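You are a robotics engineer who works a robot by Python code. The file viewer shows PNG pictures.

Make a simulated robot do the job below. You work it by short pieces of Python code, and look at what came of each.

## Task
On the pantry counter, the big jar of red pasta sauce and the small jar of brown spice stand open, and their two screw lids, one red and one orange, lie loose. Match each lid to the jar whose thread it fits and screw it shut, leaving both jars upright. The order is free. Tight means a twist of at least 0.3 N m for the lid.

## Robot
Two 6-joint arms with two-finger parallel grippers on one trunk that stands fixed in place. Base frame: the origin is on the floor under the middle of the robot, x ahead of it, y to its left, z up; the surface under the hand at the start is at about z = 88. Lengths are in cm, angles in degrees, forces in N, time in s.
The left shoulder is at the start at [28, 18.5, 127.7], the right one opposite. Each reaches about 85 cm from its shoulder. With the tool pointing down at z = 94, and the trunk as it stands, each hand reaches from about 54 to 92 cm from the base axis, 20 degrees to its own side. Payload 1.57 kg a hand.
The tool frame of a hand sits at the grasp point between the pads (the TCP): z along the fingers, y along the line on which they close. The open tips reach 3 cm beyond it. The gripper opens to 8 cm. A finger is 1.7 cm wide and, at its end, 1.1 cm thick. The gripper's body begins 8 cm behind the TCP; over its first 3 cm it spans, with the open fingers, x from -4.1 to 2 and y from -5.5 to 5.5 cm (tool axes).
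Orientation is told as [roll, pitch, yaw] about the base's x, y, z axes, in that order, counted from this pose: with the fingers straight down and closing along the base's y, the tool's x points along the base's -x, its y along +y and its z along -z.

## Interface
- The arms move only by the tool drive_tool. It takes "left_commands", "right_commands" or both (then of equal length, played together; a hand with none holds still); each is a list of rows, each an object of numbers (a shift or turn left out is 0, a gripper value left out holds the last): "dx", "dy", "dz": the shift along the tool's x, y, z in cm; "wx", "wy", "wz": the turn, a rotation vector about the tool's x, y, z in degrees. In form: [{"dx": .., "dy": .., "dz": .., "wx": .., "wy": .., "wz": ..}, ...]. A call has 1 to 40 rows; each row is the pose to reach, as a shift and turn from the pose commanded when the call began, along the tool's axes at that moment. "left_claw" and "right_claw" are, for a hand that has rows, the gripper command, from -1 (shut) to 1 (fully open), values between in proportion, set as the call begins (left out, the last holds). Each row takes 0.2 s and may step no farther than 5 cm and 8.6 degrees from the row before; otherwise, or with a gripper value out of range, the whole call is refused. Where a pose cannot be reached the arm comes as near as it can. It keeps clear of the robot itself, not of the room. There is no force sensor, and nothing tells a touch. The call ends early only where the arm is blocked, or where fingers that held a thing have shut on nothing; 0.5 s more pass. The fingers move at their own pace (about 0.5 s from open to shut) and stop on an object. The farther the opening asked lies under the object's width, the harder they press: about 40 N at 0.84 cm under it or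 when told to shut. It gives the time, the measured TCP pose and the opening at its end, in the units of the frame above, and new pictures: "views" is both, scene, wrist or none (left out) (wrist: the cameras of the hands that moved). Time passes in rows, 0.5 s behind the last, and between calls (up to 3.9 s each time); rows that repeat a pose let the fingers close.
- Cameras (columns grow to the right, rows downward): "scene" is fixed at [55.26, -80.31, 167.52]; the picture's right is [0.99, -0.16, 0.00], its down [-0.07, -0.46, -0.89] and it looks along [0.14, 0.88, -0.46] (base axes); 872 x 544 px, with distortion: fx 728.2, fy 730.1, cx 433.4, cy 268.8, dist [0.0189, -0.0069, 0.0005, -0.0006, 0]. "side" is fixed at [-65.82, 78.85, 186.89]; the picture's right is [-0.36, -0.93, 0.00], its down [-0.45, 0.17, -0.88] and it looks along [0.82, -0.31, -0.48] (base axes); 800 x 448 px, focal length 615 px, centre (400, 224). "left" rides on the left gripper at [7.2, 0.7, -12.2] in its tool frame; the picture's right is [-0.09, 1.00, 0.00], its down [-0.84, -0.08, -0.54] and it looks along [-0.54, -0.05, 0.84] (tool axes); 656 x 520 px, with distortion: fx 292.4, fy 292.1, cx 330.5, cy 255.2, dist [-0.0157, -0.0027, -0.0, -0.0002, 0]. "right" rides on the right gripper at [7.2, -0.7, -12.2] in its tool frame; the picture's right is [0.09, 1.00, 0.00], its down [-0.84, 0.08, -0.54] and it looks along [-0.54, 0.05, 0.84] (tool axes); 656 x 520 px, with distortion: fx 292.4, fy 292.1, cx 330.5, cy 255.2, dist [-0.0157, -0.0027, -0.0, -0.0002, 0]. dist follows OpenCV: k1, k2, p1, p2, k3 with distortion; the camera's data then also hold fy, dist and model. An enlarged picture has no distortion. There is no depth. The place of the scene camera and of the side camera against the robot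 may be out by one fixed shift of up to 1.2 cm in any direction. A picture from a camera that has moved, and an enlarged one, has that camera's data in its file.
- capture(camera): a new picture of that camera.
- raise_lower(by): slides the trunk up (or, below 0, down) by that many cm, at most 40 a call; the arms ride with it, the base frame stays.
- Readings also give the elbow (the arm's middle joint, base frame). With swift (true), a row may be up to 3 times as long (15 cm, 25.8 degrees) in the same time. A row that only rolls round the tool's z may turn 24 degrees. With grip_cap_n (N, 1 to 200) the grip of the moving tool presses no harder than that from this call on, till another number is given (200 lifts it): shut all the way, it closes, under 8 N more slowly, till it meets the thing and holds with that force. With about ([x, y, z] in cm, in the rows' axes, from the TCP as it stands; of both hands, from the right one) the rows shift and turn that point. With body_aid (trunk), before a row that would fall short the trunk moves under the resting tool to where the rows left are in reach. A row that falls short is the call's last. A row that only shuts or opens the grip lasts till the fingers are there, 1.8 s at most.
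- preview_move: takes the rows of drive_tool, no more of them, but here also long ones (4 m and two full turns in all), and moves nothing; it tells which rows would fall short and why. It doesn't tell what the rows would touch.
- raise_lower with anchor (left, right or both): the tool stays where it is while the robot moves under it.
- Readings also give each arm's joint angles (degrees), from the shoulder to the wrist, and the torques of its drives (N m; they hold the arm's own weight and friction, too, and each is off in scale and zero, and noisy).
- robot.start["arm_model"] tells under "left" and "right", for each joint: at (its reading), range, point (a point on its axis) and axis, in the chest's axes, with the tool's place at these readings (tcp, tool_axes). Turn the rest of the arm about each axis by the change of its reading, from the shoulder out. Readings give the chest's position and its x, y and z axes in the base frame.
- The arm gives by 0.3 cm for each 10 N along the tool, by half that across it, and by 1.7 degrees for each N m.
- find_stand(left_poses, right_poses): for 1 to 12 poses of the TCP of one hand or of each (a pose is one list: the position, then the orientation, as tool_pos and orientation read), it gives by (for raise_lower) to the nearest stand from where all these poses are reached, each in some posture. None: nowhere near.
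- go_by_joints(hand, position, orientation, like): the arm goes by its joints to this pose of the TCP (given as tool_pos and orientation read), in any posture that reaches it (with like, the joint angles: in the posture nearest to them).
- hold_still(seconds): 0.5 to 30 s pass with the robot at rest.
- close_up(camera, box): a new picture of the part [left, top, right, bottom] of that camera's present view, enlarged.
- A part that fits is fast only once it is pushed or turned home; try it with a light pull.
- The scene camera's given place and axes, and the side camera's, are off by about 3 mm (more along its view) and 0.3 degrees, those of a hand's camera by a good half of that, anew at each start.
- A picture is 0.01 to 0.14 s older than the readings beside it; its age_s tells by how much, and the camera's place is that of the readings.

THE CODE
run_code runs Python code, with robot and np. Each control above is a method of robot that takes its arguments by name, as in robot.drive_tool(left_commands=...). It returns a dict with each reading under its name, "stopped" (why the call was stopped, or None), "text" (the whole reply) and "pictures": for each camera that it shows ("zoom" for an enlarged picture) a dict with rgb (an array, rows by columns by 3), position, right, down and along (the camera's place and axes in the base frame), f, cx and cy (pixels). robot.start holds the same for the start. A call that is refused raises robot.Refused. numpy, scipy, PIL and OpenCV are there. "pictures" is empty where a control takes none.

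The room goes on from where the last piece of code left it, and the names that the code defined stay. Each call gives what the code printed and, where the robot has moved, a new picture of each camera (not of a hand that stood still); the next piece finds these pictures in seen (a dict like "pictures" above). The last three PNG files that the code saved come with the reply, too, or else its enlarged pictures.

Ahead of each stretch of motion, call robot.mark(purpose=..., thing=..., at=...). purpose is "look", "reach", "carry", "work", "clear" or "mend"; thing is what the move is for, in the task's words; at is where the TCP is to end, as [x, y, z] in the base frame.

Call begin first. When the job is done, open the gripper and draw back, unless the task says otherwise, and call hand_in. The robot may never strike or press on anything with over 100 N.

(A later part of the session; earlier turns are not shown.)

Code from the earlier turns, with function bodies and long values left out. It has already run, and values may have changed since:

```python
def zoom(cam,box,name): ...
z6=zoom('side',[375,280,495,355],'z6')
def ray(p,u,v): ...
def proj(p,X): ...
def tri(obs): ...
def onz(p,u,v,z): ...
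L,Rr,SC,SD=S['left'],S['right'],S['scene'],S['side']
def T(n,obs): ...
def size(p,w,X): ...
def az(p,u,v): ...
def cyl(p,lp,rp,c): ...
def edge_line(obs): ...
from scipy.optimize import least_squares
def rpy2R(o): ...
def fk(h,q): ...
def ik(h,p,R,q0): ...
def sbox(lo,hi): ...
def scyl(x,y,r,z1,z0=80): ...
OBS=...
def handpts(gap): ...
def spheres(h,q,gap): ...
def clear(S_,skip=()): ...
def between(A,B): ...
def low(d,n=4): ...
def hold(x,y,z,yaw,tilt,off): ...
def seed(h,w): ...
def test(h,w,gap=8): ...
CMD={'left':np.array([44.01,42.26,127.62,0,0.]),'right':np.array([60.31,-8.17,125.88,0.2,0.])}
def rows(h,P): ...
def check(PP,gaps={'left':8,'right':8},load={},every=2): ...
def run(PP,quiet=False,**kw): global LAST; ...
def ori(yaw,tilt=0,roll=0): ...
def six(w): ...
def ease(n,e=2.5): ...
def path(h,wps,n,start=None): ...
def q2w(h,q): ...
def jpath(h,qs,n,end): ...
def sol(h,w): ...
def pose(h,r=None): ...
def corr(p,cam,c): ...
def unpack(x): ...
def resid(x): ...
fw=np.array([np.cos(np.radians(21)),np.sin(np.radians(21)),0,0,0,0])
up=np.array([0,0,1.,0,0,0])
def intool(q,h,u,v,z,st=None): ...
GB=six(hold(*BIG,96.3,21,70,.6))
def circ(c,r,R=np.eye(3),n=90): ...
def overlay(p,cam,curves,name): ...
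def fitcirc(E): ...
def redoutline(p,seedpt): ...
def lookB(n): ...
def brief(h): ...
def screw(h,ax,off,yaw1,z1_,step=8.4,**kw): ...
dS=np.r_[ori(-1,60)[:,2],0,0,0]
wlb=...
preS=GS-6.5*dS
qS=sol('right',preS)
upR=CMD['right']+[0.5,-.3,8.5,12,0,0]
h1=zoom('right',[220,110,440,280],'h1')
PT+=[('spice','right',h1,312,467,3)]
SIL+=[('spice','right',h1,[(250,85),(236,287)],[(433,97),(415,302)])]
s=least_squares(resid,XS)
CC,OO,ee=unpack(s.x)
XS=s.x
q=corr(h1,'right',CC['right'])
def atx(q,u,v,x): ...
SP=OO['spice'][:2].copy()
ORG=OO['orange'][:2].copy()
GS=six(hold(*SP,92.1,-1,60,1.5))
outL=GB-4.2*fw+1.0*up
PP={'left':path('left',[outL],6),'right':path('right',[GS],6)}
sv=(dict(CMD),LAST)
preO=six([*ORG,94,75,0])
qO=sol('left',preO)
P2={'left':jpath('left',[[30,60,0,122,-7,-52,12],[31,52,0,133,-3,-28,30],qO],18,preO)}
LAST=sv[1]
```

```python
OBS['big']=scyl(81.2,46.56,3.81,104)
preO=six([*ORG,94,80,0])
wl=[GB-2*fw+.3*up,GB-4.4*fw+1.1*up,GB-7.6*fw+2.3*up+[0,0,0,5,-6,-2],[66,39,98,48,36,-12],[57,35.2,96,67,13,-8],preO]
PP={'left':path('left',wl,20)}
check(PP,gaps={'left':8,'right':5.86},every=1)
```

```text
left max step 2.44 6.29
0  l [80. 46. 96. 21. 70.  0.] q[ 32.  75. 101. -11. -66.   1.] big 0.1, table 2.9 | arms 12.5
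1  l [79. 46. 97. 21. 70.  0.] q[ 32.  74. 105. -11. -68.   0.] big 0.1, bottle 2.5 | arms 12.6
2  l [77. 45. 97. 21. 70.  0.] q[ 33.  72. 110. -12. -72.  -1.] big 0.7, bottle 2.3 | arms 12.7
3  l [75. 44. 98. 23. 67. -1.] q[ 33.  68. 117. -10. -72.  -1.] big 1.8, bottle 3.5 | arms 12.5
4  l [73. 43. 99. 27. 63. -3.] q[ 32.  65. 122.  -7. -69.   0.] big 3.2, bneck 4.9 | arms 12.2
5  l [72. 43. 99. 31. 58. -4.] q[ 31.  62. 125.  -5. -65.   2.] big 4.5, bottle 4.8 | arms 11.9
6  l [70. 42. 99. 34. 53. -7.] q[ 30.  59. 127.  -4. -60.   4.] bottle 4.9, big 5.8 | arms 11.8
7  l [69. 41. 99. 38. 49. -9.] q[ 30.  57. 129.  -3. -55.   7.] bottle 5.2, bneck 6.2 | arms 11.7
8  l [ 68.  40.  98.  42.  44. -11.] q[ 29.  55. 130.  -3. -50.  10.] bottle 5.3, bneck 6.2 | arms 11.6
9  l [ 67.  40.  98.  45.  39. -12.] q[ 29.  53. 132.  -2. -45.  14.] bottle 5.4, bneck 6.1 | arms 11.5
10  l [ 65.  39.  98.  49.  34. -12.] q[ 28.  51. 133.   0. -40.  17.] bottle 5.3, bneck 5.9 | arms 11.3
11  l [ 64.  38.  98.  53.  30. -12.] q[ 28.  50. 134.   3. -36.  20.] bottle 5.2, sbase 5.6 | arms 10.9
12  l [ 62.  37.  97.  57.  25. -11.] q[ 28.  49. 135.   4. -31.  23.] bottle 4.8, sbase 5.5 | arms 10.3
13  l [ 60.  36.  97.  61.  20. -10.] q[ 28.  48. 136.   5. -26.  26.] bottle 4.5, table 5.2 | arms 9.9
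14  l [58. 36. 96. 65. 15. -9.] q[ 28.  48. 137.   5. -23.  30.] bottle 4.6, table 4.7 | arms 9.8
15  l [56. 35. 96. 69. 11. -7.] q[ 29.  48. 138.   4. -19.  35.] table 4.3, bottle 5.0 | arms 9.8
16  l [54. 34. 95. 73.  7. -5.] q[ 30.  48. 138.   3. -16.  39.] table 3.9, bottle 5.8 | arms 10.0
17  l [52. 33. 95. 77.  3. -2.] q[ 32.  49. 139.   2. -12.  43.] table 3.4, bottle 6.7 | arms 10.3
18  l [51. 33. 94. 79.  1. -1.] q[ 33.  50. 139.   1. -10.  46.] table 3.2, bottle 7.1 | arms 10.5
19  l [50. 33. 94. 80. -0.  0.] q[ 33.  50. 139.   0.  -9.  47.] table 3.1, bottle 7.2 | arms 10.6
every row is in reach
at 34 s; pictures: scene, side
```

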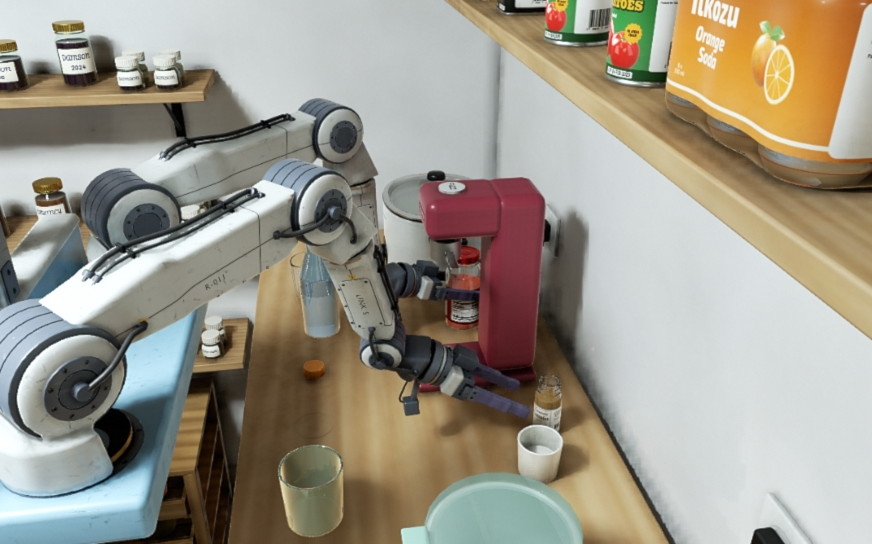

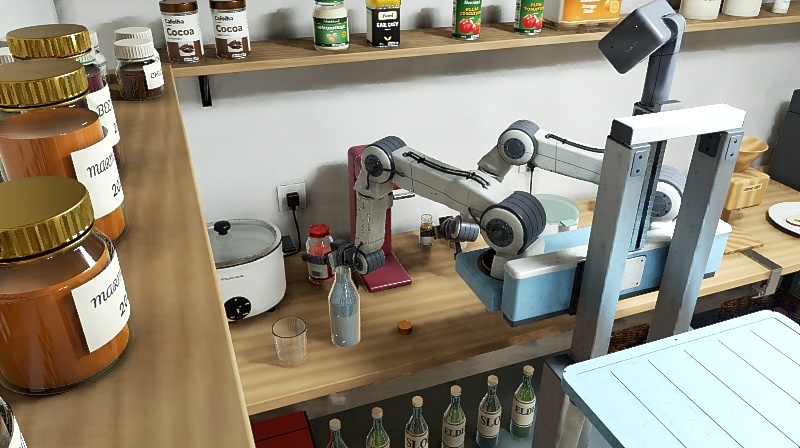

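```python
robot.mark(purpose='clear',thing='big jar of pasta sauce',at=[float(x) for x in CMD['left'][:3]])
run({'left':np.array([CMD['left']])},left_claw=1)
if LAST['left_finger_gap']>7.95:
    robot.mark(purpose='reach',thing='orange lid (left hand) and small spice jar (right hand)',at=[float(ORG[0]),float(ORG[1]),91.25])
    run({'left':path('left',wl,21)})
ST10=LAST
i1=zoom('left',[220,120,440,290],'i1')
i2=zoom('scene',[255,310,375,400],'i2')
i3=zoom('side',[355,280,465,350],'i3')
```

```text
left cmd [80.67 46.36 96.36 21.   70.    0.  ] pos [80.52, 46.36, 96.35] [0.3, -70.2, 20.7] gap 8.0 
   q [31.6, 74.9, 0.0, 100.5, -10.9, -65.6, 0.8] tq [0.1, -16.82, -0.05, -1.77, -0.02, -0.97, -0.02]
right cmd [80.95 11.   96.1  -1.   60.    0.  ] pos [81.02, 10.94, 96.27] [0.0, -60.1, -1.2] gap 5.86 
   q [-41.8, 72.8, 0.0, 89.0, 53.0, -47.8, -16.7] tq [0.17, -15.74, 0.12, -2.42, -0.17, -0.62, 0.07]
t 34.8 chest [27.95, 0.03, 127.67]
left cmd [50.18 32.91 94.   80.   -0.    0.  ] pos [50.07, 32.88, 94.06] [0.0, -0.1, 80.1] gap 8.0 
   q [32.8, 50.5, 0.0, 139.0, 0.9, -9.5, 46.4] tq [0.26, -11.93, 0.07, 0.78, -0.05, 0.19, 0.05]
right cmd [80.95 11.   96.1  -1.   60.    0.  ] pos [81.02, 10.94, 96.29] [0.0, -60.1, -1.3] gap 5.86 
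   q [-41.8, 72.8, 0.0, 89.0, 53.0, -47.8, -16.7] tq [0.12, -15.45, 0.05, -2.64, -0.13, -0.63, 0.06]
t 39.5 chest [27.95, 0.03, 127.67]
i1 (521, 656, 3) {'position': array([ 48.25,  25.81, 106.08]), 'right': array([-0.97,  0.26,  0.  ]), 'down': array([0.22, 0.81, 0.54]), 'along': array([ 0.14,  0.52, -0.84]), 'f': 866.9, 'cx': 329.3, 'cy': 410.4, 'age_s': 0.038}
i2 (545, 872, 3) {'position': array([ 55.26, -80.31, 167.52]), 'right': array([ 0.99, -0.16,  0.  ]), 'down': array([-0.07, -0.46, -0.89]), 'along': array([ 0.14,  0.88, -0.46]), 'f': 4426.1, 'cx': 1154.3, 'cy': -249.4, 'age_s': 0.088}
i3 (448, 800, 3) {'position': array([-65.82,  78.85, 186.89]), 'right': array([-0.36, -0.93,  0.  ]), 'down': array([-0.45,  0.17, -0.88]), 'along': array([ 0.82, -0.31, -0.48]), 'f': 3938.8, 'cx': 336.0, 'cy': -358.4, 'age_s': 0.105}
at 39 s; pictures: scene, left, side, i1.png, i2.png, i3.png
```

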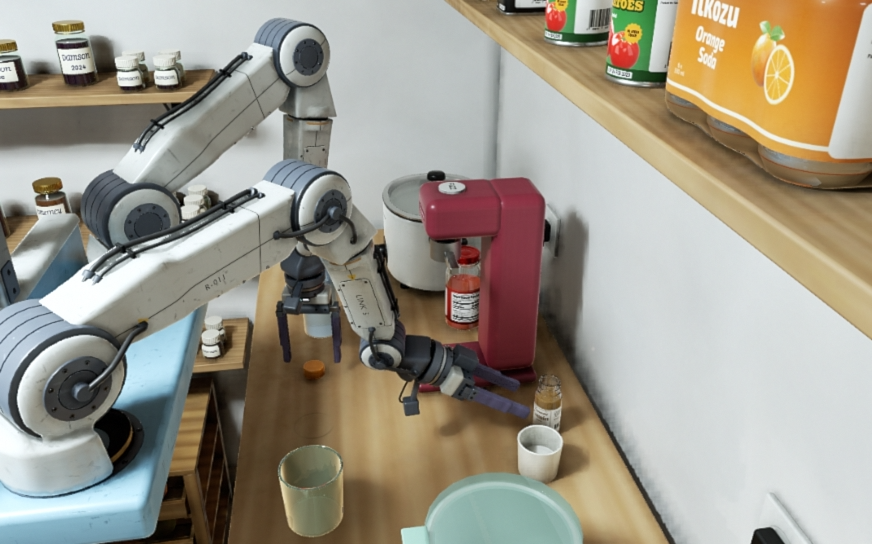

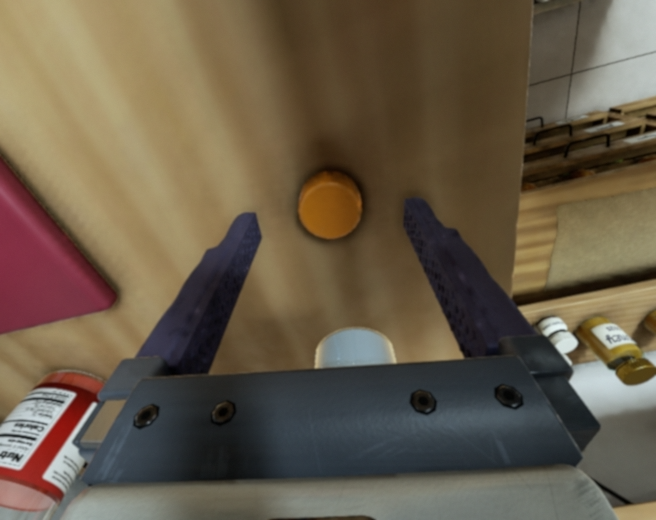

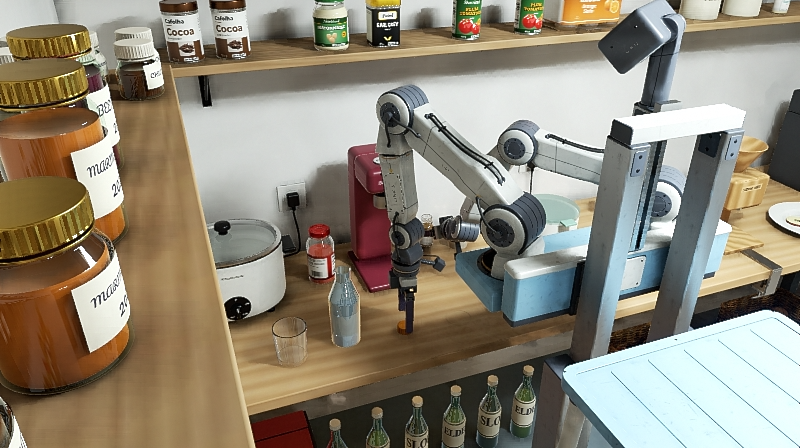

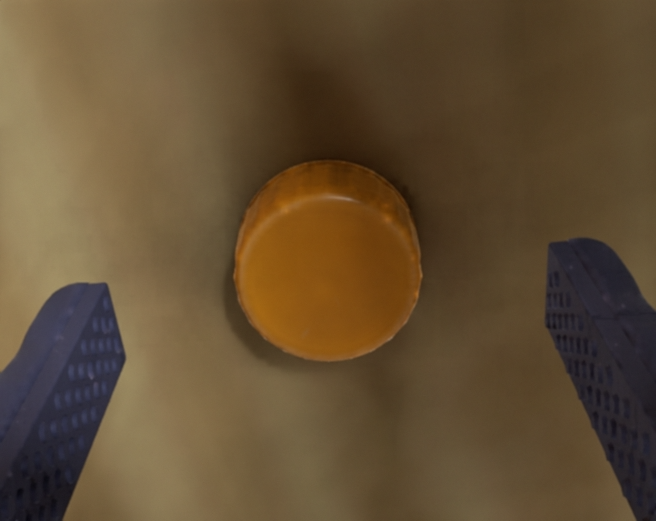

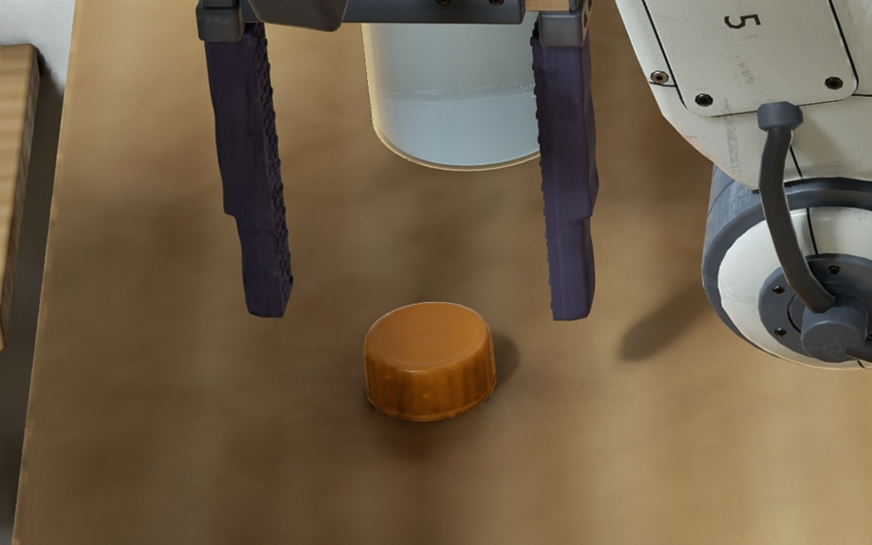

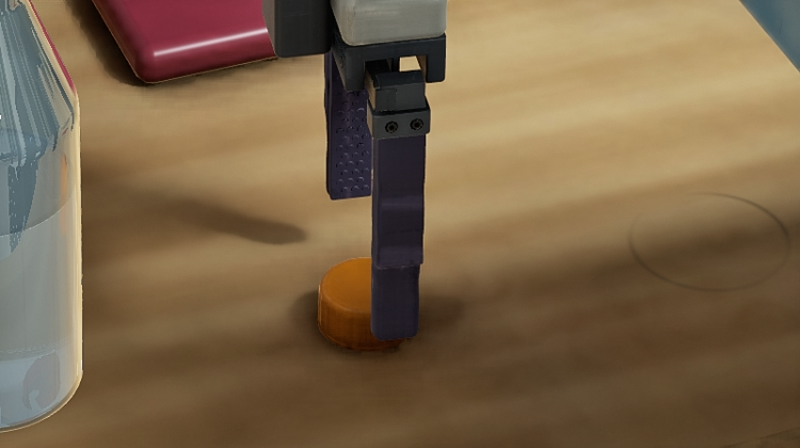

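```python
ql=corr(i1,'left',CC['left']);qs=corr(i2,'scene',CC['scene']);qd=corr(i3,'side',CC['side'])
PL,RL=pose('left')
for z in(89.5,89.7):print('top',z,fitcirc([onz(ql,u,v,z) for u,v in[(234,280),(423,272),(329,361),(261,336),(398,334),(290,354),(368,353)]]))
for z in(87.8,88):print('bottom',z,fitcirc([onz(ql,u,v,z) for u,v in[(327,159),(247,208),(408,203),(280,173),(375,172)]]))
lidc=tri([(qs,429,336),(corr(z6,'side',CC['side']),220,265)])[0];print('lid by fixed cams',lidc)
A=tri([(qs,549.5,304),(qd,351,196.5)])[0];print('far finger inner tip mid',A,'model',PL+RL@[0,-4.05,3])
B=tri([(qs,251,296),(qd,395,337)])[0];print('near finger outer tip mid',B,'model',PL+RL@[0,5.1,2.9])
```

```text
top 89.5 (array([50.14, 32.98]), 1.922, 0.004)
top 89.7 (array([50.12, 32.89]), 1.898, 0.004)
bottom 87.8 (array([50.15, 33.04]), 1.991, 0.004)
bottom 88 (array([50.13, 32.96]), 1.969, 0.004)
lid by fixed cams [50.17 32.9  89.71]
far finger inner tip mid [53.92 32.1  91.1 ] model [54.06 32.19 91.06]
near finger outer tip mid [44.97 33.76 91.16] model [45.05 33.76 91.16]
at 39 s; pictures: none, as the robot has not moved
```

```python
ORG=np.array([50.18,32.93])
run({'left':path('left',[[*ORG,91.18,82,0]],6),'right':path('right',[GS-.1*up],6)},left_claw=.45)
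ST11=LAST
run({h:np.array([CMD[h]]) for h in CMD},left_claw=-1,right_claw=-1)
ST12=LAST
j1=zoom('left',[220,120,440,290],'j1')
j2=zoom('right',[200,100,460,400],'j2')
j3=zoom('scene',[440,340,600,490],'j3')
```

```text
left cmd [50.18 32.93 91.18 82.    0.    0.  ] pos [50.02, 32.91, 91.33] [0.2, 0.0, 82.0] gap 5.79 
   q [33.1, 56.2, 0.0, 136.5, 0.6, -12.6, 48.3] tq [0.28, -12.45, -0.11, 0.76, -0.03, 0.06, 0.0]
right cmd [86.69 11.03 92.75 -1.   60.    0.  ] pos [86.66, 11.03, 92.84] [0.0, -60.0, -1.2] gap 5.86 
   q [-37.4, 82.3, 0.0, 71.0, 55.0, -41.5, -25.1] tq [0.52, -16.02, -0.05, -3.71, -0.34, -0.52, 0.04]
t 41.1 chest [27.95, 0.03, 127.67]
left cmd [50.18 32.93 91.18 82.    0.    0.  ] pos [50.03, 32.92, 91.31] [0.2, 0.0, 82.0] gap 3.79 
   q [33.1, 56.2, 0.0, 136.4, 0.6, -12.5, 48.3] tq [-0.01, -13.01, -0.04, 0.97, -0.01, 0.09, -0.03]
right cmd [86.69 11.03 92.75 -1.   60.    0.  ] pos [86.68, 11.04, 92.83] [0.0, -60.0, -1.2] gap 4.22 
   q [-37.4, 82.4, 0.0, 70.9, 55.0, -41.4, -25.1] tq [0.01, -16.2, 0.13, -3.29, -0.24, -0.54, 0.07]
t 42.0 chest [27.95, 0.03, 127.67]
j1 (521, 656, 3) {'position': array([ 48.47,  25.82, 103.44]), 'right': array([-0.97,  0.23,  0.  ]), 'down': array([0.2 , 0.82, 0.54]), 'along': array([ 0.12,  0.53, -0.84]), 'f': 866.9, 'cx': 329.3, 'cy': 410.4, 'age_s': 0.023}
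j2 (521, 656, 3) {'position': array([72.38, 10.73, 92.71]), 'right': array([-0.02,  1.  , -0.08]), 'down': array([-0.05,  0.08,  1.  ]), 'along': array([1.  , 0.03, 0.05]), 'f': 503.1, 'cx': 328.7, 'cy': 269.5, 'age_s': 0.04}
j3 (545, 872, 3) {'position': array([ 55.26, -80.31, 167.52]), 'right': array([ 0.99, -0.16,  0.  ]), 'down': array([-0.07, -0.46, -0.89]), 'along': array([ 0.14,  0.88, -0.46]), 'f': 2659.0, 'cx': 120.0, 'cy': -259.1, 'age_s': 0.106}
at 42 s; pictures: scene, right, left, side, j1.png, j2.png, j3.png
```

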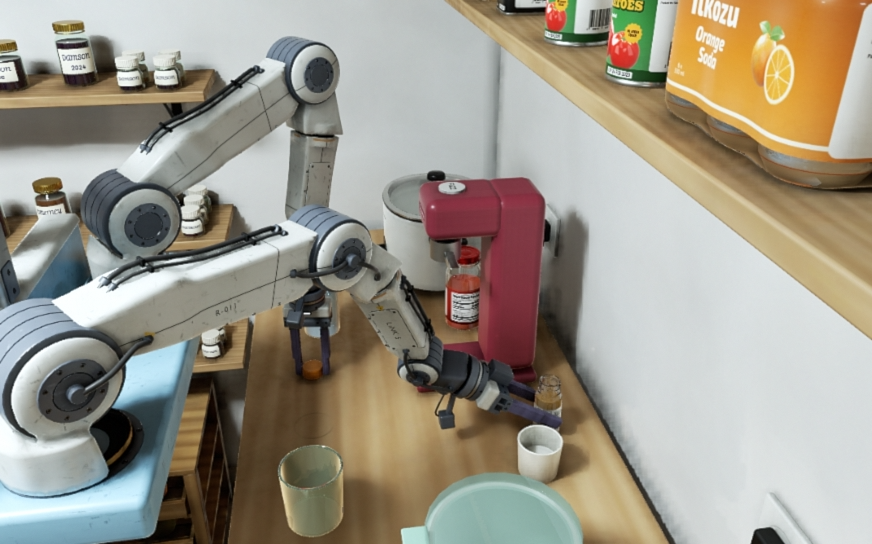

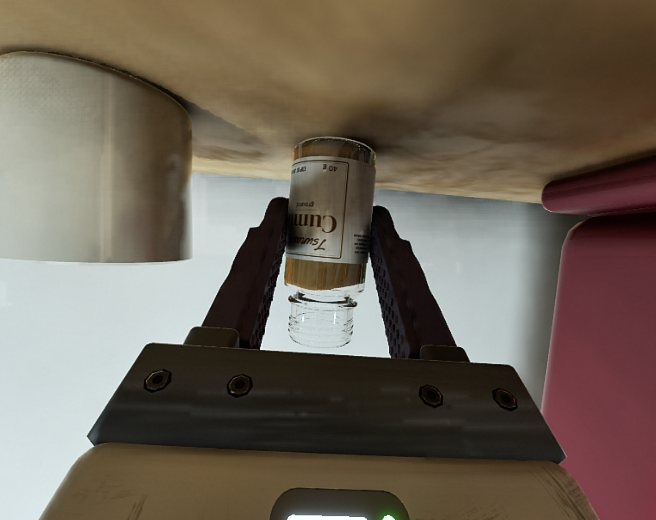

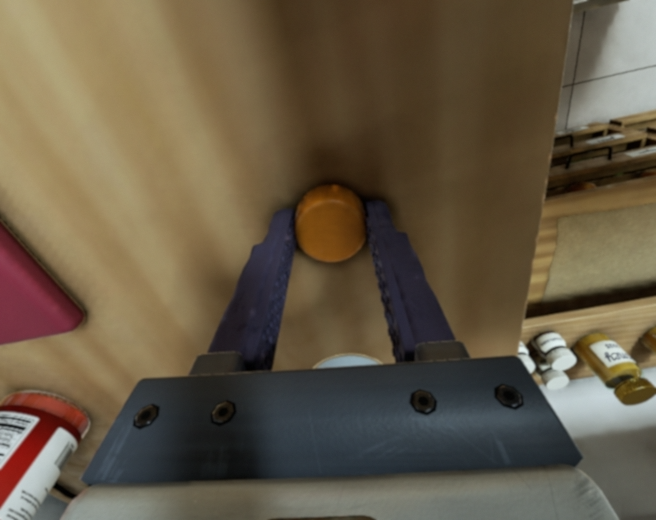

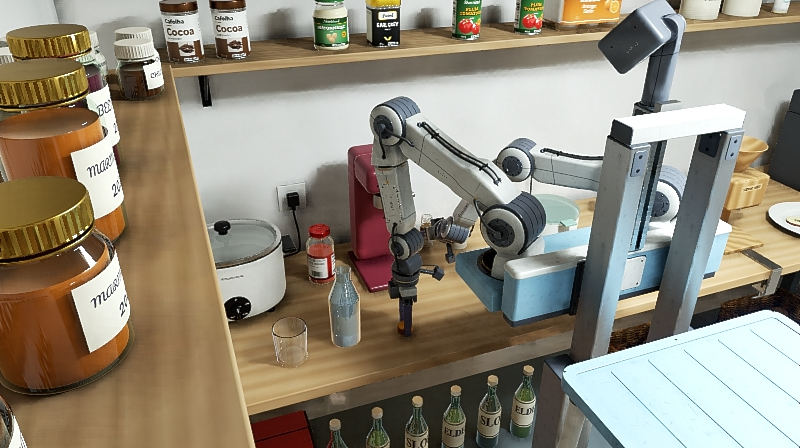

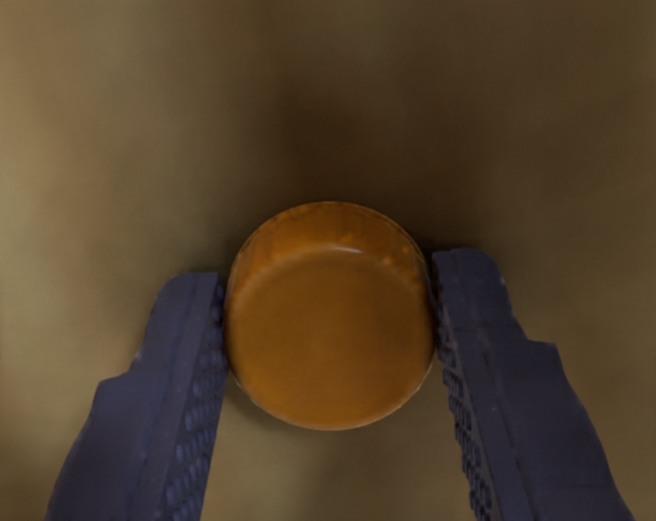

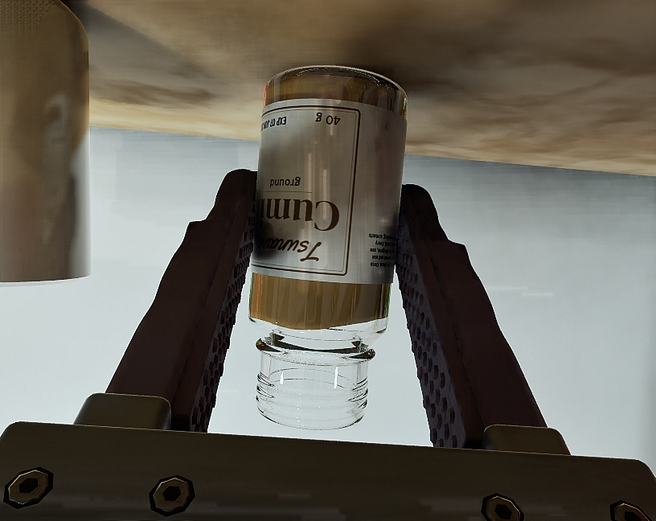

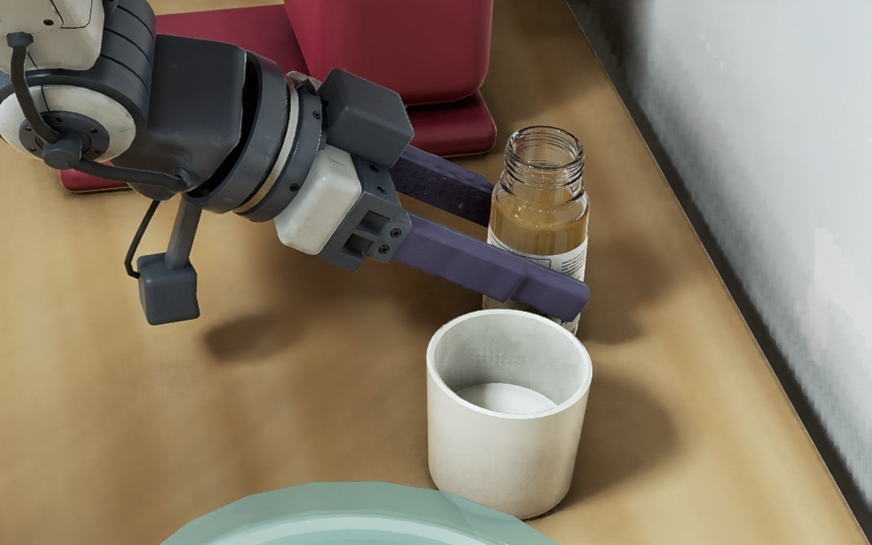

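```python
del OBS['spice']
W2=np.array([70.,6.]);HS=six(hold(*W2,91.9,50,60,1.5))
wrS=[hold(86,11.1,94,0,60,1.5),hold(78,10.6,95,18,60,1.5),hold(70.8,6.6,93.8,47,60,1.5),HS]
wlO=[[50.6,32,96,85,0],[56,23,103,105,0],[64,12.5,106,130,0],[70,6,105.5,147,0]]
PP={'left':path('left',wlO,17),'right':path('right',wrS,17)}
check(PP,gaps={'left':3.8,'right':4.2},load={'right':(1.5,2.2,-4.15,5.8),'left':(2.5,2,-.9,.9)},every=1)
```

```text
left max step 3.04 5.27
right max step 1.79 4.9
0  l [50. 33. 92. 82.  0.  0.] q[ 33.  55. 137.   0. -12.  49.] table 0.5, bottle 7.3 | r [86. 11. 93. -1. 60.  0.] q[-37.  82.  72.  54. -42. -25.] table 0.2, cup 2.2 | arms 14.9
1  l [50. 33. 94. 83.  0.  0.] q[ 32.  51. 139.   0. -10.  51.] table 2.2, bottle 7.5 | r [86. 11. 94. -1. 60.  0.] q[-38.  80.  75.  54. -42. -23.] table 1.1, cup 2.3 | arms 14.1
2  l [51. 32. 96. 85.  0.  0.] q[ 31.  46. 141.   0.  -7.  54.] table 4.7, bottle 8.3 | r [85. 11. 95.  0. 60.  0.] q[-39.  77.  80.  51. -44. -21.] table 2.0, cup 2.4 | arms 12.4
3  l [51. 31. 98. 88.  0.  0.] q[ 28.  42. 142.   0.  -4.  60.] table 6.6, platform 8.7 | r [83. 11. 95.  2. 60.  0.] q[-39.  75.  85.  47. -45. -17.] table 2.3, cup 2.4 | arms 10.4
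4  l [ 52.  29. 100.  92.   0.   0.] q[ 23.  38. 142.   0.  -0.  68.] table 8.4, platform 9.5 | r [81. 11. 95.  6. 60.  0.] q[-39.  73.  91.  40. -48. -12.] cup 2.5, table 2.6 | arms 8.1
5  l [ 54.  27. 101.  97.   0.   0.] q[ 18.  35. 142.  -0.   3.  79.] table 9.9, platform 10.6 | r [80. 11. 96. 10. 60.  0.] q[-39.  71.  97.  33. -50.  -7.] cup 2.8, table 2.8 | arms 6.0
6  l [ 55.  24. 102. 102.   0.   0.] q[ 12.  33. 140.  -0.   7.  90.] shead 10.0, table 11.1 | r [78. 10. 96. 14. 60.  0.] q[-38.  70. 103.  25. -53.  -4.] table 2.9, cup 3.3 | arms 4.6
7  l [ 57.  22. 103. 107.   0.   0.] q[  7.  31. 139.  -0.  10.  99.] shead 8.8, lever 11.1 | r [77. 10. 96. 19. 60.  0.] q[-37.  69. 107.  19. -56.  -1.] table 2.9, cup 3.8 | arms 4.1
8  l [ 58.  20. 104. 112.   0.   0.] q[  3.  30. 136.  -0.  14. 109.] shead 8.0, lever 9.7 | r [75. 10. 96. 23. 60.  0.] q[-35.  69. 110.  12. -59.  -0.] table 2.9, cup 4.3 | arms 4.3
9  l [ 60.  18. 105. 117.   0.   0.] q[ -1.  30. 133.  -0.  17. 118.] shead 7.5, lever 8.3 | r [74.  9. 96. 28. 60.  0.] q[-33.  69. 113.   5. -62.   0.] table 2.8, gglass 3.9 | arms 5.1
10  l [ 61.  16. 106. 122.   0.   0.] q[ -5.  31. 129.  -0.  21. 127.] shead 7.2, lever 7.3 | r [73.  8. 96. 33. 60.  0.] q[-30.  69. 116.  -3. -65.  -0.] table 2.7, gglass 2.9 | arms 6.1
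11  l [ 63.  14. 106. 127.   0.   0.] q[ -8.  32. 124.   0.  24. 135.] lever 6.8, shead 7.4 | r [72.  7. 95. 37. 60.  0.] q[-26.  69. 118. -10. -67.  -2.] gglass 2.4, table 2.5 | arms 3.9
12  l [ 65.  12. 106. 132.   0.   0.] q[-11.  34. 120.   0.  26. 143.] lever 6.8, shead 8.2 | r [71.  7. 95. 42. 60.  0.] q[-23.  70. 119. -17. -69.  -3.] table 2.3, gglass 2.4 | arms 2.3
13  l [ 67.  10. 106. 137.   0.   0.] q[-13.  36. 115.   0.  29. 151.] lever 7.1, shead 9.4 | r [70.  6. 95. 46. 60.  0.] q[-20.  70. 120. -23. -69.  -5.] table 1.9, gglass 2.6 | arms 2.3
14  l [ 68.   8. 106. 143.   0.   0.] q[-15.  39. 109.   0.  32. 158.] lever 7.7, shead 10.9 | r [70.  5. 94. 48. 60.  0.] q[-18.  72. 120. -28. -70.  -6.] table 1.2, gglass 2.9 | arms 3.3
15  l [ 70.   6. 106. 146.   0.   0.] q[-16.  41. 105.   0.  34. 162.] lever 8.3, shead 12.0 | r [69.  5. 93. 50. 60.  0.] q[-17.  74. 118. -30. -70.  -7.] table 0.2, gglass 3.1 | arms 4.0
16  l [ 70.   6. 106. 147.   0.   0.] q[-17.  41. 104.   0.  35. 164.] lever 8.5, platform 12.0 | r [69.  5. 93. 50. 60.  0.] q[-17.  74. 118. -30. -70.  -7.] table -0.2, gglass 3.1 | arms 4.3
every row is in reach
at 42 s; pictures: scene, side
```

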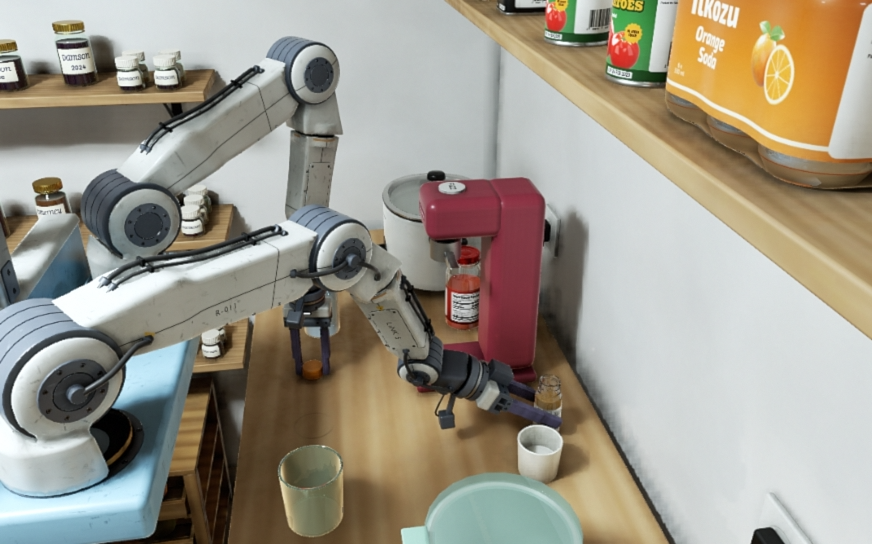

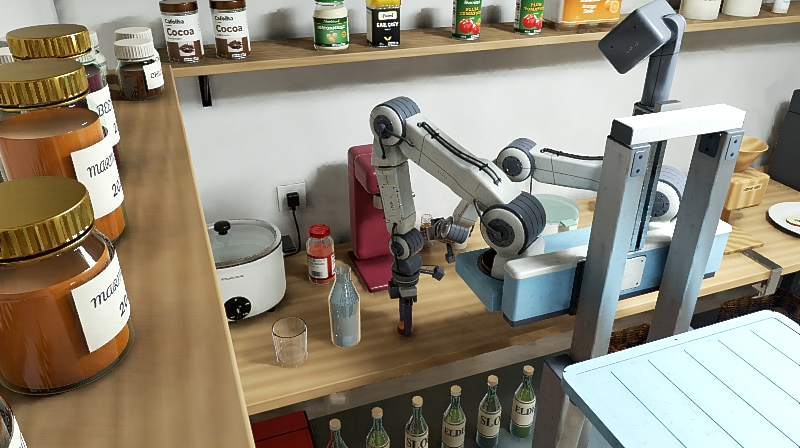

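```python
A=spheres('right',sol('right',HS),4.2)
for y2 in range(147,-190,-30):
    w=six([*W2,99.6,y2,0]);B=spheres('left',sol('left',w),3.8);print(y2,round(between(A,B),1),'upper parts',round(between(A,B[44:]),1),low(clear(B),1),end=' ; ')
Pr=path('right',wrS,16);Pl=path('left',wlO,19)
PP={'left':np.vstack([[CMD['left']]*2,Pl]),'right':np.vstack([Pr,[Pr[-1]]*5])}
check(PP,gaps={'left':3.8,'right':4.2},load={'right':(1.5,2.2,-4.15,5.8),'left':(2.5,2,-.9,.9)},every=2)
if robot.preview_move(**{h+'_commands':rows(h,P) for h,P in PP.items()})['text']=='every row is in reach':
    robot.mark(purpose='carry',thing='small spice jar and orange lid',at=[70.,6.,105.5])
    run(PP)
ST13=LAST
k1=zoom('left',[240,120,420,280],'k1')
print(proj(SC,[[70,6,98],[70,6,103]]),proj(SD,[[70,6,98]]))
k2=zoom('scene',[385,360,505,450],'k2')
k3=zoom('right',[200,100,460,400],'k3')
```

```text
147 2.4 upper parts 5.3 lever 8.5 ; 117 2.3 upper parts 5.3 lever 8.5 ; 87 2.2 upper parts 5.3 cup 8.6 ; 57 2.7 upper parts 3.9 cup 8.6 ; 27 2.4 upper parts 5.3 lever 8.3 ; -3 2.2 upper parts 5.3 table 8.7 ; -33 2.4 upper parts 5.3 table 8.7 ; -63 2.3 upper parts 5.3 lever 7.6 ; -93 2.2 upper parts 5.3 lever 4.4 ; -123 2.7 upper parts 5.3 lever 5.0 ; -153 2.4 upper parts 5.3 lever 8.2 ; -183 2.2 upper parts 5.3 table 8.7 ; left max step 2.7 4.64
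right max step 1.9 5.23
0  l [50. 33. 91. 82.  0.  0.] q[ 33.  56. 136.   0. -13.  49.] table -0.1, bottle 7.3 | r [86. 11. 93. -1. 60.  0.] q[-38.  82.  72.  54. -42. -24.] table 0.3, cup 2.2 | arms 14.9
2  l [50. 33. 92. 82.  0.  0.] q[ 33.  55. 137.   0. -12.  49.] table 0.4, bottle 7.3 | r [84. 11. 95.  0. 60.  0.] q[-39.  77.  81.  51. -44. -20.] table 2.0, cup 2.4 | arms 13.3
4  l [51. 32. 96. 85.  0.  0.] q[ 31.  47. 140.   0.  -7.  53.] table 4.2, bottle 8.1 | r [81. 11. 95.  7. 60.  0.] q[-39.  73.  93.  38. -48. -10.] cup 2.6, table 2.7 | arms 11.2
6  l [52. 30. 99. 90.  0.  0.] q[ 26.  40. 142.   0.  -2.  65.] table 7.6, platform 9.0 | r [77. 10. 96. 16. 60.  0.] q[-37.  70. 104.  22. -55.  -2.] table 2.9, cup 3.5 | arms 10.3
8  l [ 54.  26. 102.  99.   0.   0.] q[ 16.  34. 142.  -0.   4.  83.] table 10.3, platform 10.9 | r [75.  9. 96. 26. 60.  0.] q[-34.  69. 112.   8. -61.   0.] table 2.9, gglass 4.4 | arms 10.0
10  l [ 57.  22. 103. 107.   0.   0.] q[  7.  31. 138.  -0.  10. 100.] shead 8.7, lever 11.1 | r [72.  8. 95. 36. 60.  0.] q[-27.  69. 118.  -8. -67.  -1.] gglass 2.5, table 2.6 | arms 10.6
12  l [ 59.  18. 105. 116.   0.   0.] q[ -0.  30. 133.  -0.  17. 116.] shead 7.5, lever 8.5 | r [70.  6. 95. 45. 60.  0.] q[-21.  70. 120. -23. -69.  -4.] table 2.0, gglass 2.6 | arms 11.5
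14  l [ 62.  15. 106. 125.   0.   0.] q[ -7.  31. 126.  -0.  22. 131.] lever 6.9, shead 7.3 | r [69.  5. 93. 50. 60.  0.] q[-17.  74. 118. -30. -70.  -7.] table 0.2, gglass 3.1 | arms 8.4
16  l [ 65.  11. 106. 134.   0.   0.] q[-11.  34. 118.   0.  27. 145.] lever 6.9, shead 8.5 | r [69.  5. 93. 50. 60.  0.] q[-17.  74. 118. -30. -70.  -7.] table -0.2, gglass 3.1 | arms 5.4
18  l [ 69.   7. 106. 143.   0.   0.] q[-15.  39. 108.   0.  32. 159.] lever 7.8, shead 11.1 | r [69.  5. 93. 50. 60.  0.] q[-17.  74. 118. -30. -70.  -7.] table -0.2, gglass 3.1 | arms 4.5
20  l [ 70.   6. 106. 147.   0.   0.] q[-17.  41. 104.   0.  35. 164.] lever 8.5, platform 12.0 | r [69.  5. 93. 50. 60.  0.] q[-17.  74. 118. -30. -70.  -7.] table -0.2, gglass 3.1 | arms 4.3
every row is in reach
left cmd [ 70.    6.  105.5 147.    0.    0. ] pos [69.92, 5.98, 105.63] [0.2, 0.3, 147.0] gap 3.79 
   q [-16.6, 41.1, 0.0, 104.5, 0.2, 34.3, 163.4] tq [-0.31, -14.61, 0.04, -3.41, 0.03, 0.02, 0.02]
right cmd [69.16  5.   92.65 50.   60.    0.  ] pos [69.21, 5.0, 92.76] [0.2, -60.3, 49.9] gap 4.22 
   q [-16.7, 74.1, 0.0, 118.1, -30.3, -70.6, -6.9] tq [0.88, -11.81, 0.09, 0.72, 0.45, -0.18, 0.0]
t 46.8 chest [27.94, 0.02, 127.67]
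k1 (521, 656, 3) {'position': array([ 75.61,   1.47, 117.84]), 'right': array([-0.62, -0.78,  0.  ]), 'down': array([-0.66,  0.52,  0.54]), 'along': array([-0.42,  0.33, -0.84]), 'f': 946.5, 'cx': 329.4, 'cy': 440.4, 'age_s': 0.025}
[[440.89 408.51]
 [441.05 381.37]] [[468.61 241.72]]
k2 (545, 872, 3) {'position': array([ 55.26, -80.31, 167.52]), 'right': array([ 0.99, -0.16,  0.  ]), 'down': array([-0.07, -0.46, -0.89]), 'along': array([ 0.14,  0.88, -0.46]), 'f': 4430.1, 'cx': 365.4, 'cy': -553.0, 'age_s': 0.108}
k3 (521, 656, 3) {'position': array([60.58, -6.28, 92.58]), 'right': array([-0.79,  0.61, -0.08]), 'down': array([-0.09,  0.01,  1.  ]), 'along': array([0.6 , 0.8 , 0.05]), 'f': 503.1, 'cx': 328.7, 'cy': 269.5, 'age_s': 0.042}
at 47 s; pictures: scene, right, left, side, k1.png, k2.png, k3.png
```

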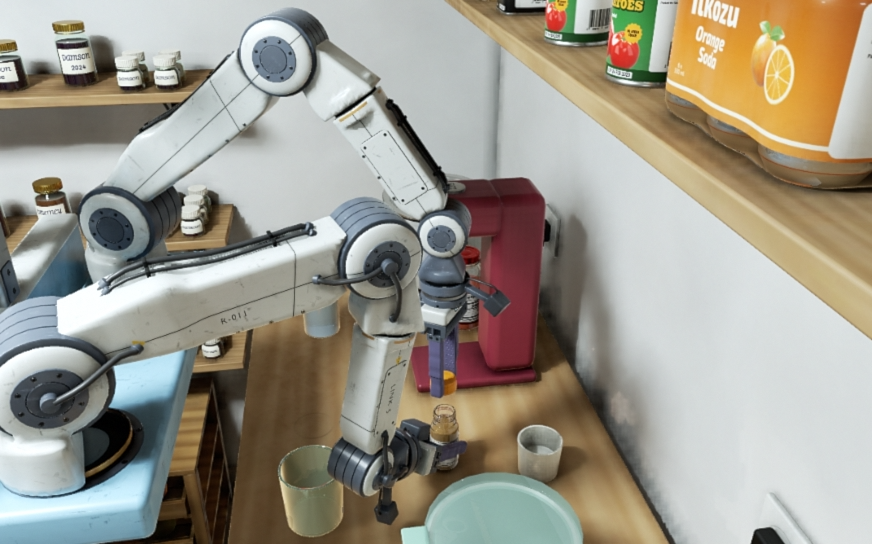

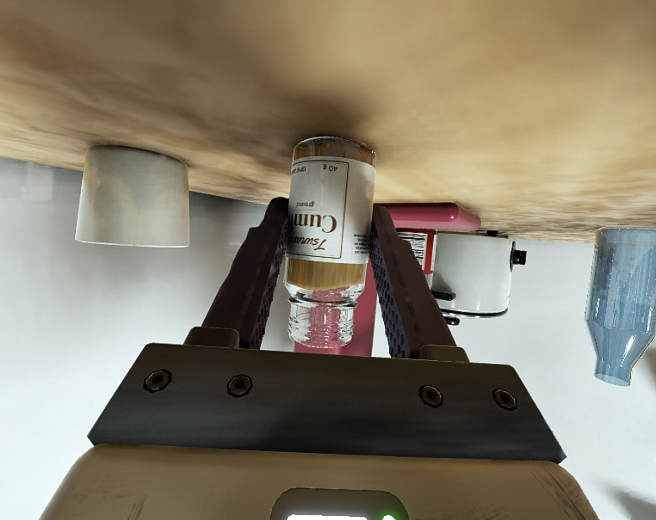

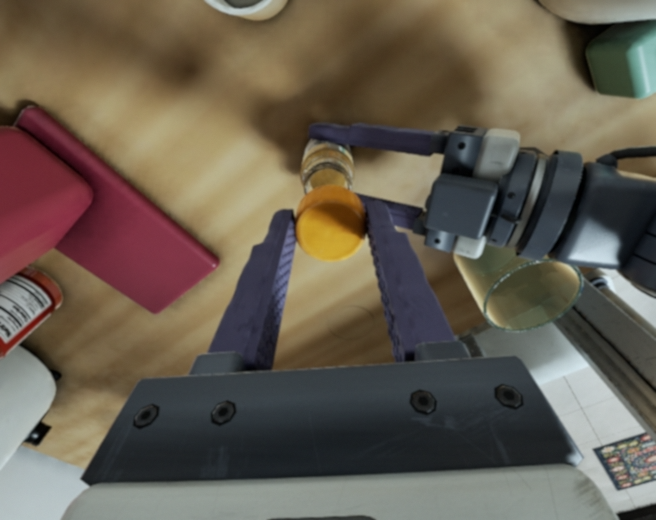

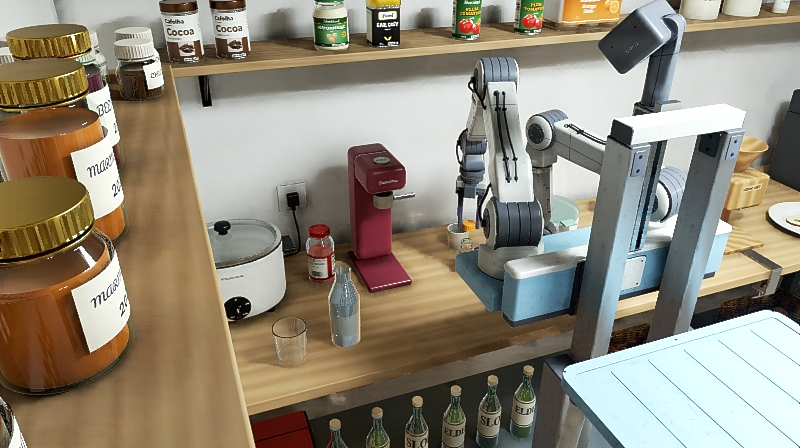

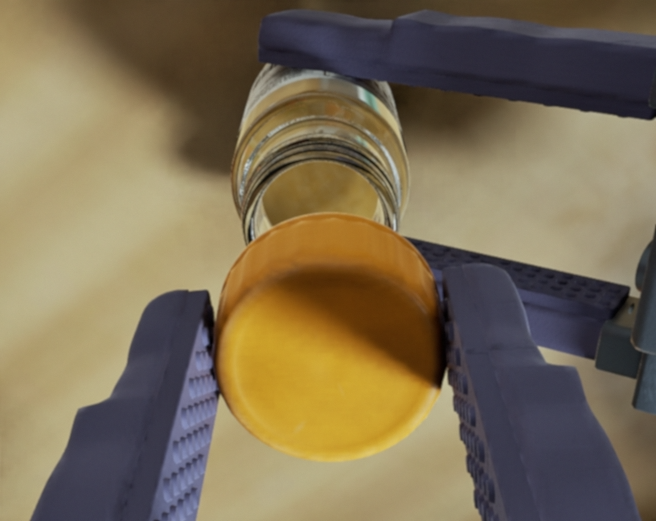

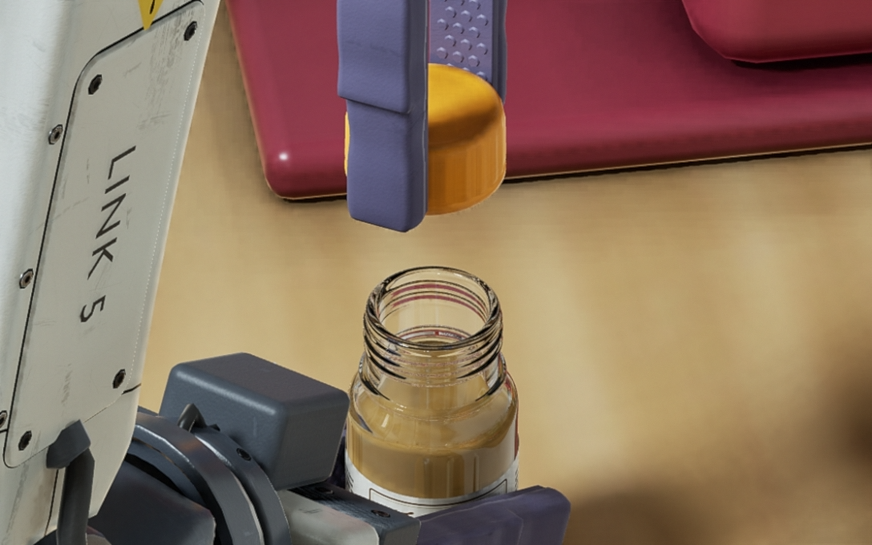

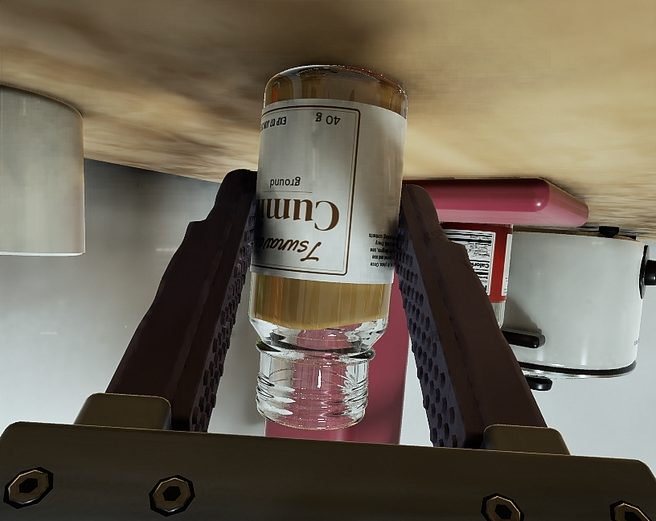

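```python
k4=zoom('side',[420,195,530,265],'k4')
ql=corr(k1,'left',CC['left']);qs=corr(k2,'scene',CC['scene']);PL,RL=pose('left')
for z in(1.6,1.8):print('lid top',z,fitcirc([intool(ql,'left',u,v,z) for u,v in[(215,365),(446,355),(332,461),(250,432),(414,428)]]))
for z in(3.3,3.45):print('lid bottom',z,fitcirc([intool(ql,'left',u,v,z) for u,v in[(328,212),(232,267),(424,258),(270,229),(385,227)]]))
print('lid world',PL+RL@[0,0,3.4])
for z in(97.6,97.8):print('mouth',z,fitcirc([onz(ql,u,v,z) for u,v in[(321,160),(255,222),(388,218),(272,182),(368,178)]]),'scene',onz(qs,433.5,309,z))
print('lid bottom scene',onz(qs,426,167,102.2))
P12,R12=pose('right',ST12);PR,RR=pose('right');print('mouth by kinematics',PR+RR@R12.T@(OO['spice']-P12))
```

```text
k4 (448, 800, 3) {'position': array([-65.82,  78.85, 186.89]), 'right': array([-0.36, -0.93,  0.  ]), 'down': array([-0.45,  0.17, -0.88]), 'along': array([ 0.82, -0.31, -0.48]), 'f': 3938.8, 'cx': -80.0, 'cy': 185.6, 'age_s': 0.059}
lid top 1.6 (array([-0.05,  0.09]), 1.853, 0.004)
lid top 1.8 (array([-0.15,  0.08]), 1.881, 0.004)
lid bottom 3.3 (array([-0.08,  0.09]), 1.959, 0.007)
lid bottom 3.45 (array([-0.15,  0.08]), 1.978, 0.007)
lid world [ 69.93   5.96 102.23]
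mouth 97.6 (array([69.94,  6.07]), 1.453, 0.002) scene [70.09  6.33 97.6 ]
mouth 97.8 (array([69.99,  6.02]), 1.438, 0.002) scene [70.05  6.08 97.8 ]
lid bottom scene [ 69.82   6.04 102.2 ]
mouth by kinematics [70.05  5.98 97.78]
at 47 s; pictures: k4.png
```

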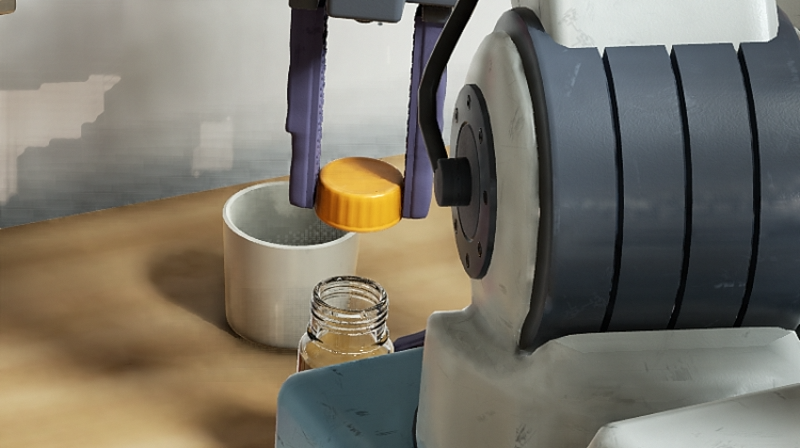

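```python
robot.mark(purpose='carry',thing='orange lid onto the small spice jar',at=[70.15,6.07,100.0])
run({'left':path('left',[[70.17,6.06,101.4,150,0]],5)})
def lookS(n): return zoom('right',[250,255,400,375],n+'1'),zoom('scene',[385,360,505,450],n+'2'),zoom('side',[420,195,530,265],n+'3')
m1,m2,m3=lookS('m')
```

```text
left cmd [ 70.17   6.06 101.4  150.     0.     0.  ] pos [69.89, 6.11, 101.44] [0.1, 0.0, 149.9] gap 3.79 
   q [-16.5, 46.6, 0.0, 104.0, 0.3, 29.4, 166.2] tq [-0.29, -15.32, -0.18, -2.84, 0.01, -0.03, -0.03]
right cmd [69.16  5.   92.65 50.   60.    0.  ] pos [69.21, 4.99, 92.76] [0.1, -60.3, 49.9] gap 4.22 
   q [-16.7, 74.1, 0.0, 118.1, -30.3, -70.5, -7.0] tq [0.76, -11.85, 0.07, 0.59, 0.37, -0.21, 0.0]
t 48.3 chest [27.94, 0.03, 127.67]
m1 (521, 656, 3) {'position': array([60.58, -6.28, 92.58]), 'right': array([-0.79,  0.61, -0.08]), 'down': array([-0.09,  0.01,  1.  ]), 'along': array([0.6 , 0.8 , 0.05]), 'f': 1263.0, 'cx': 351.8, 'cy': 0.6, 'age_s': 0.043}
m2 (545, 872, 3) {'position': array([ 55.26, -80.31, 167.52]), 'right': array([ 0.99, -0.16,  0.  ]), 'down': array([-0.07, -0.46, -0.89]), 'along': array([ 0.14,  0.88, -0.46]), 'f': 4430.1, 'cx': 365.4, 'cy': -553.0, 'age_s': 0.075}
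m3 (448, 800, 3) {'position': array([-65.82,  78.85, 186.89]), 'right': array([-0.36, -0.93,  0.  ]), 'down': array([-0.45,  0.17, -0.88]), 'along': array([ 0.82, -0.31, -0.48]), 'f': 3938.8, 'cx': -80.0, 'cy': 185.6, 'age_s': 0.093}
at 48 s; pictures: scene, left, side, m1.png, m2.png, m3.png
```

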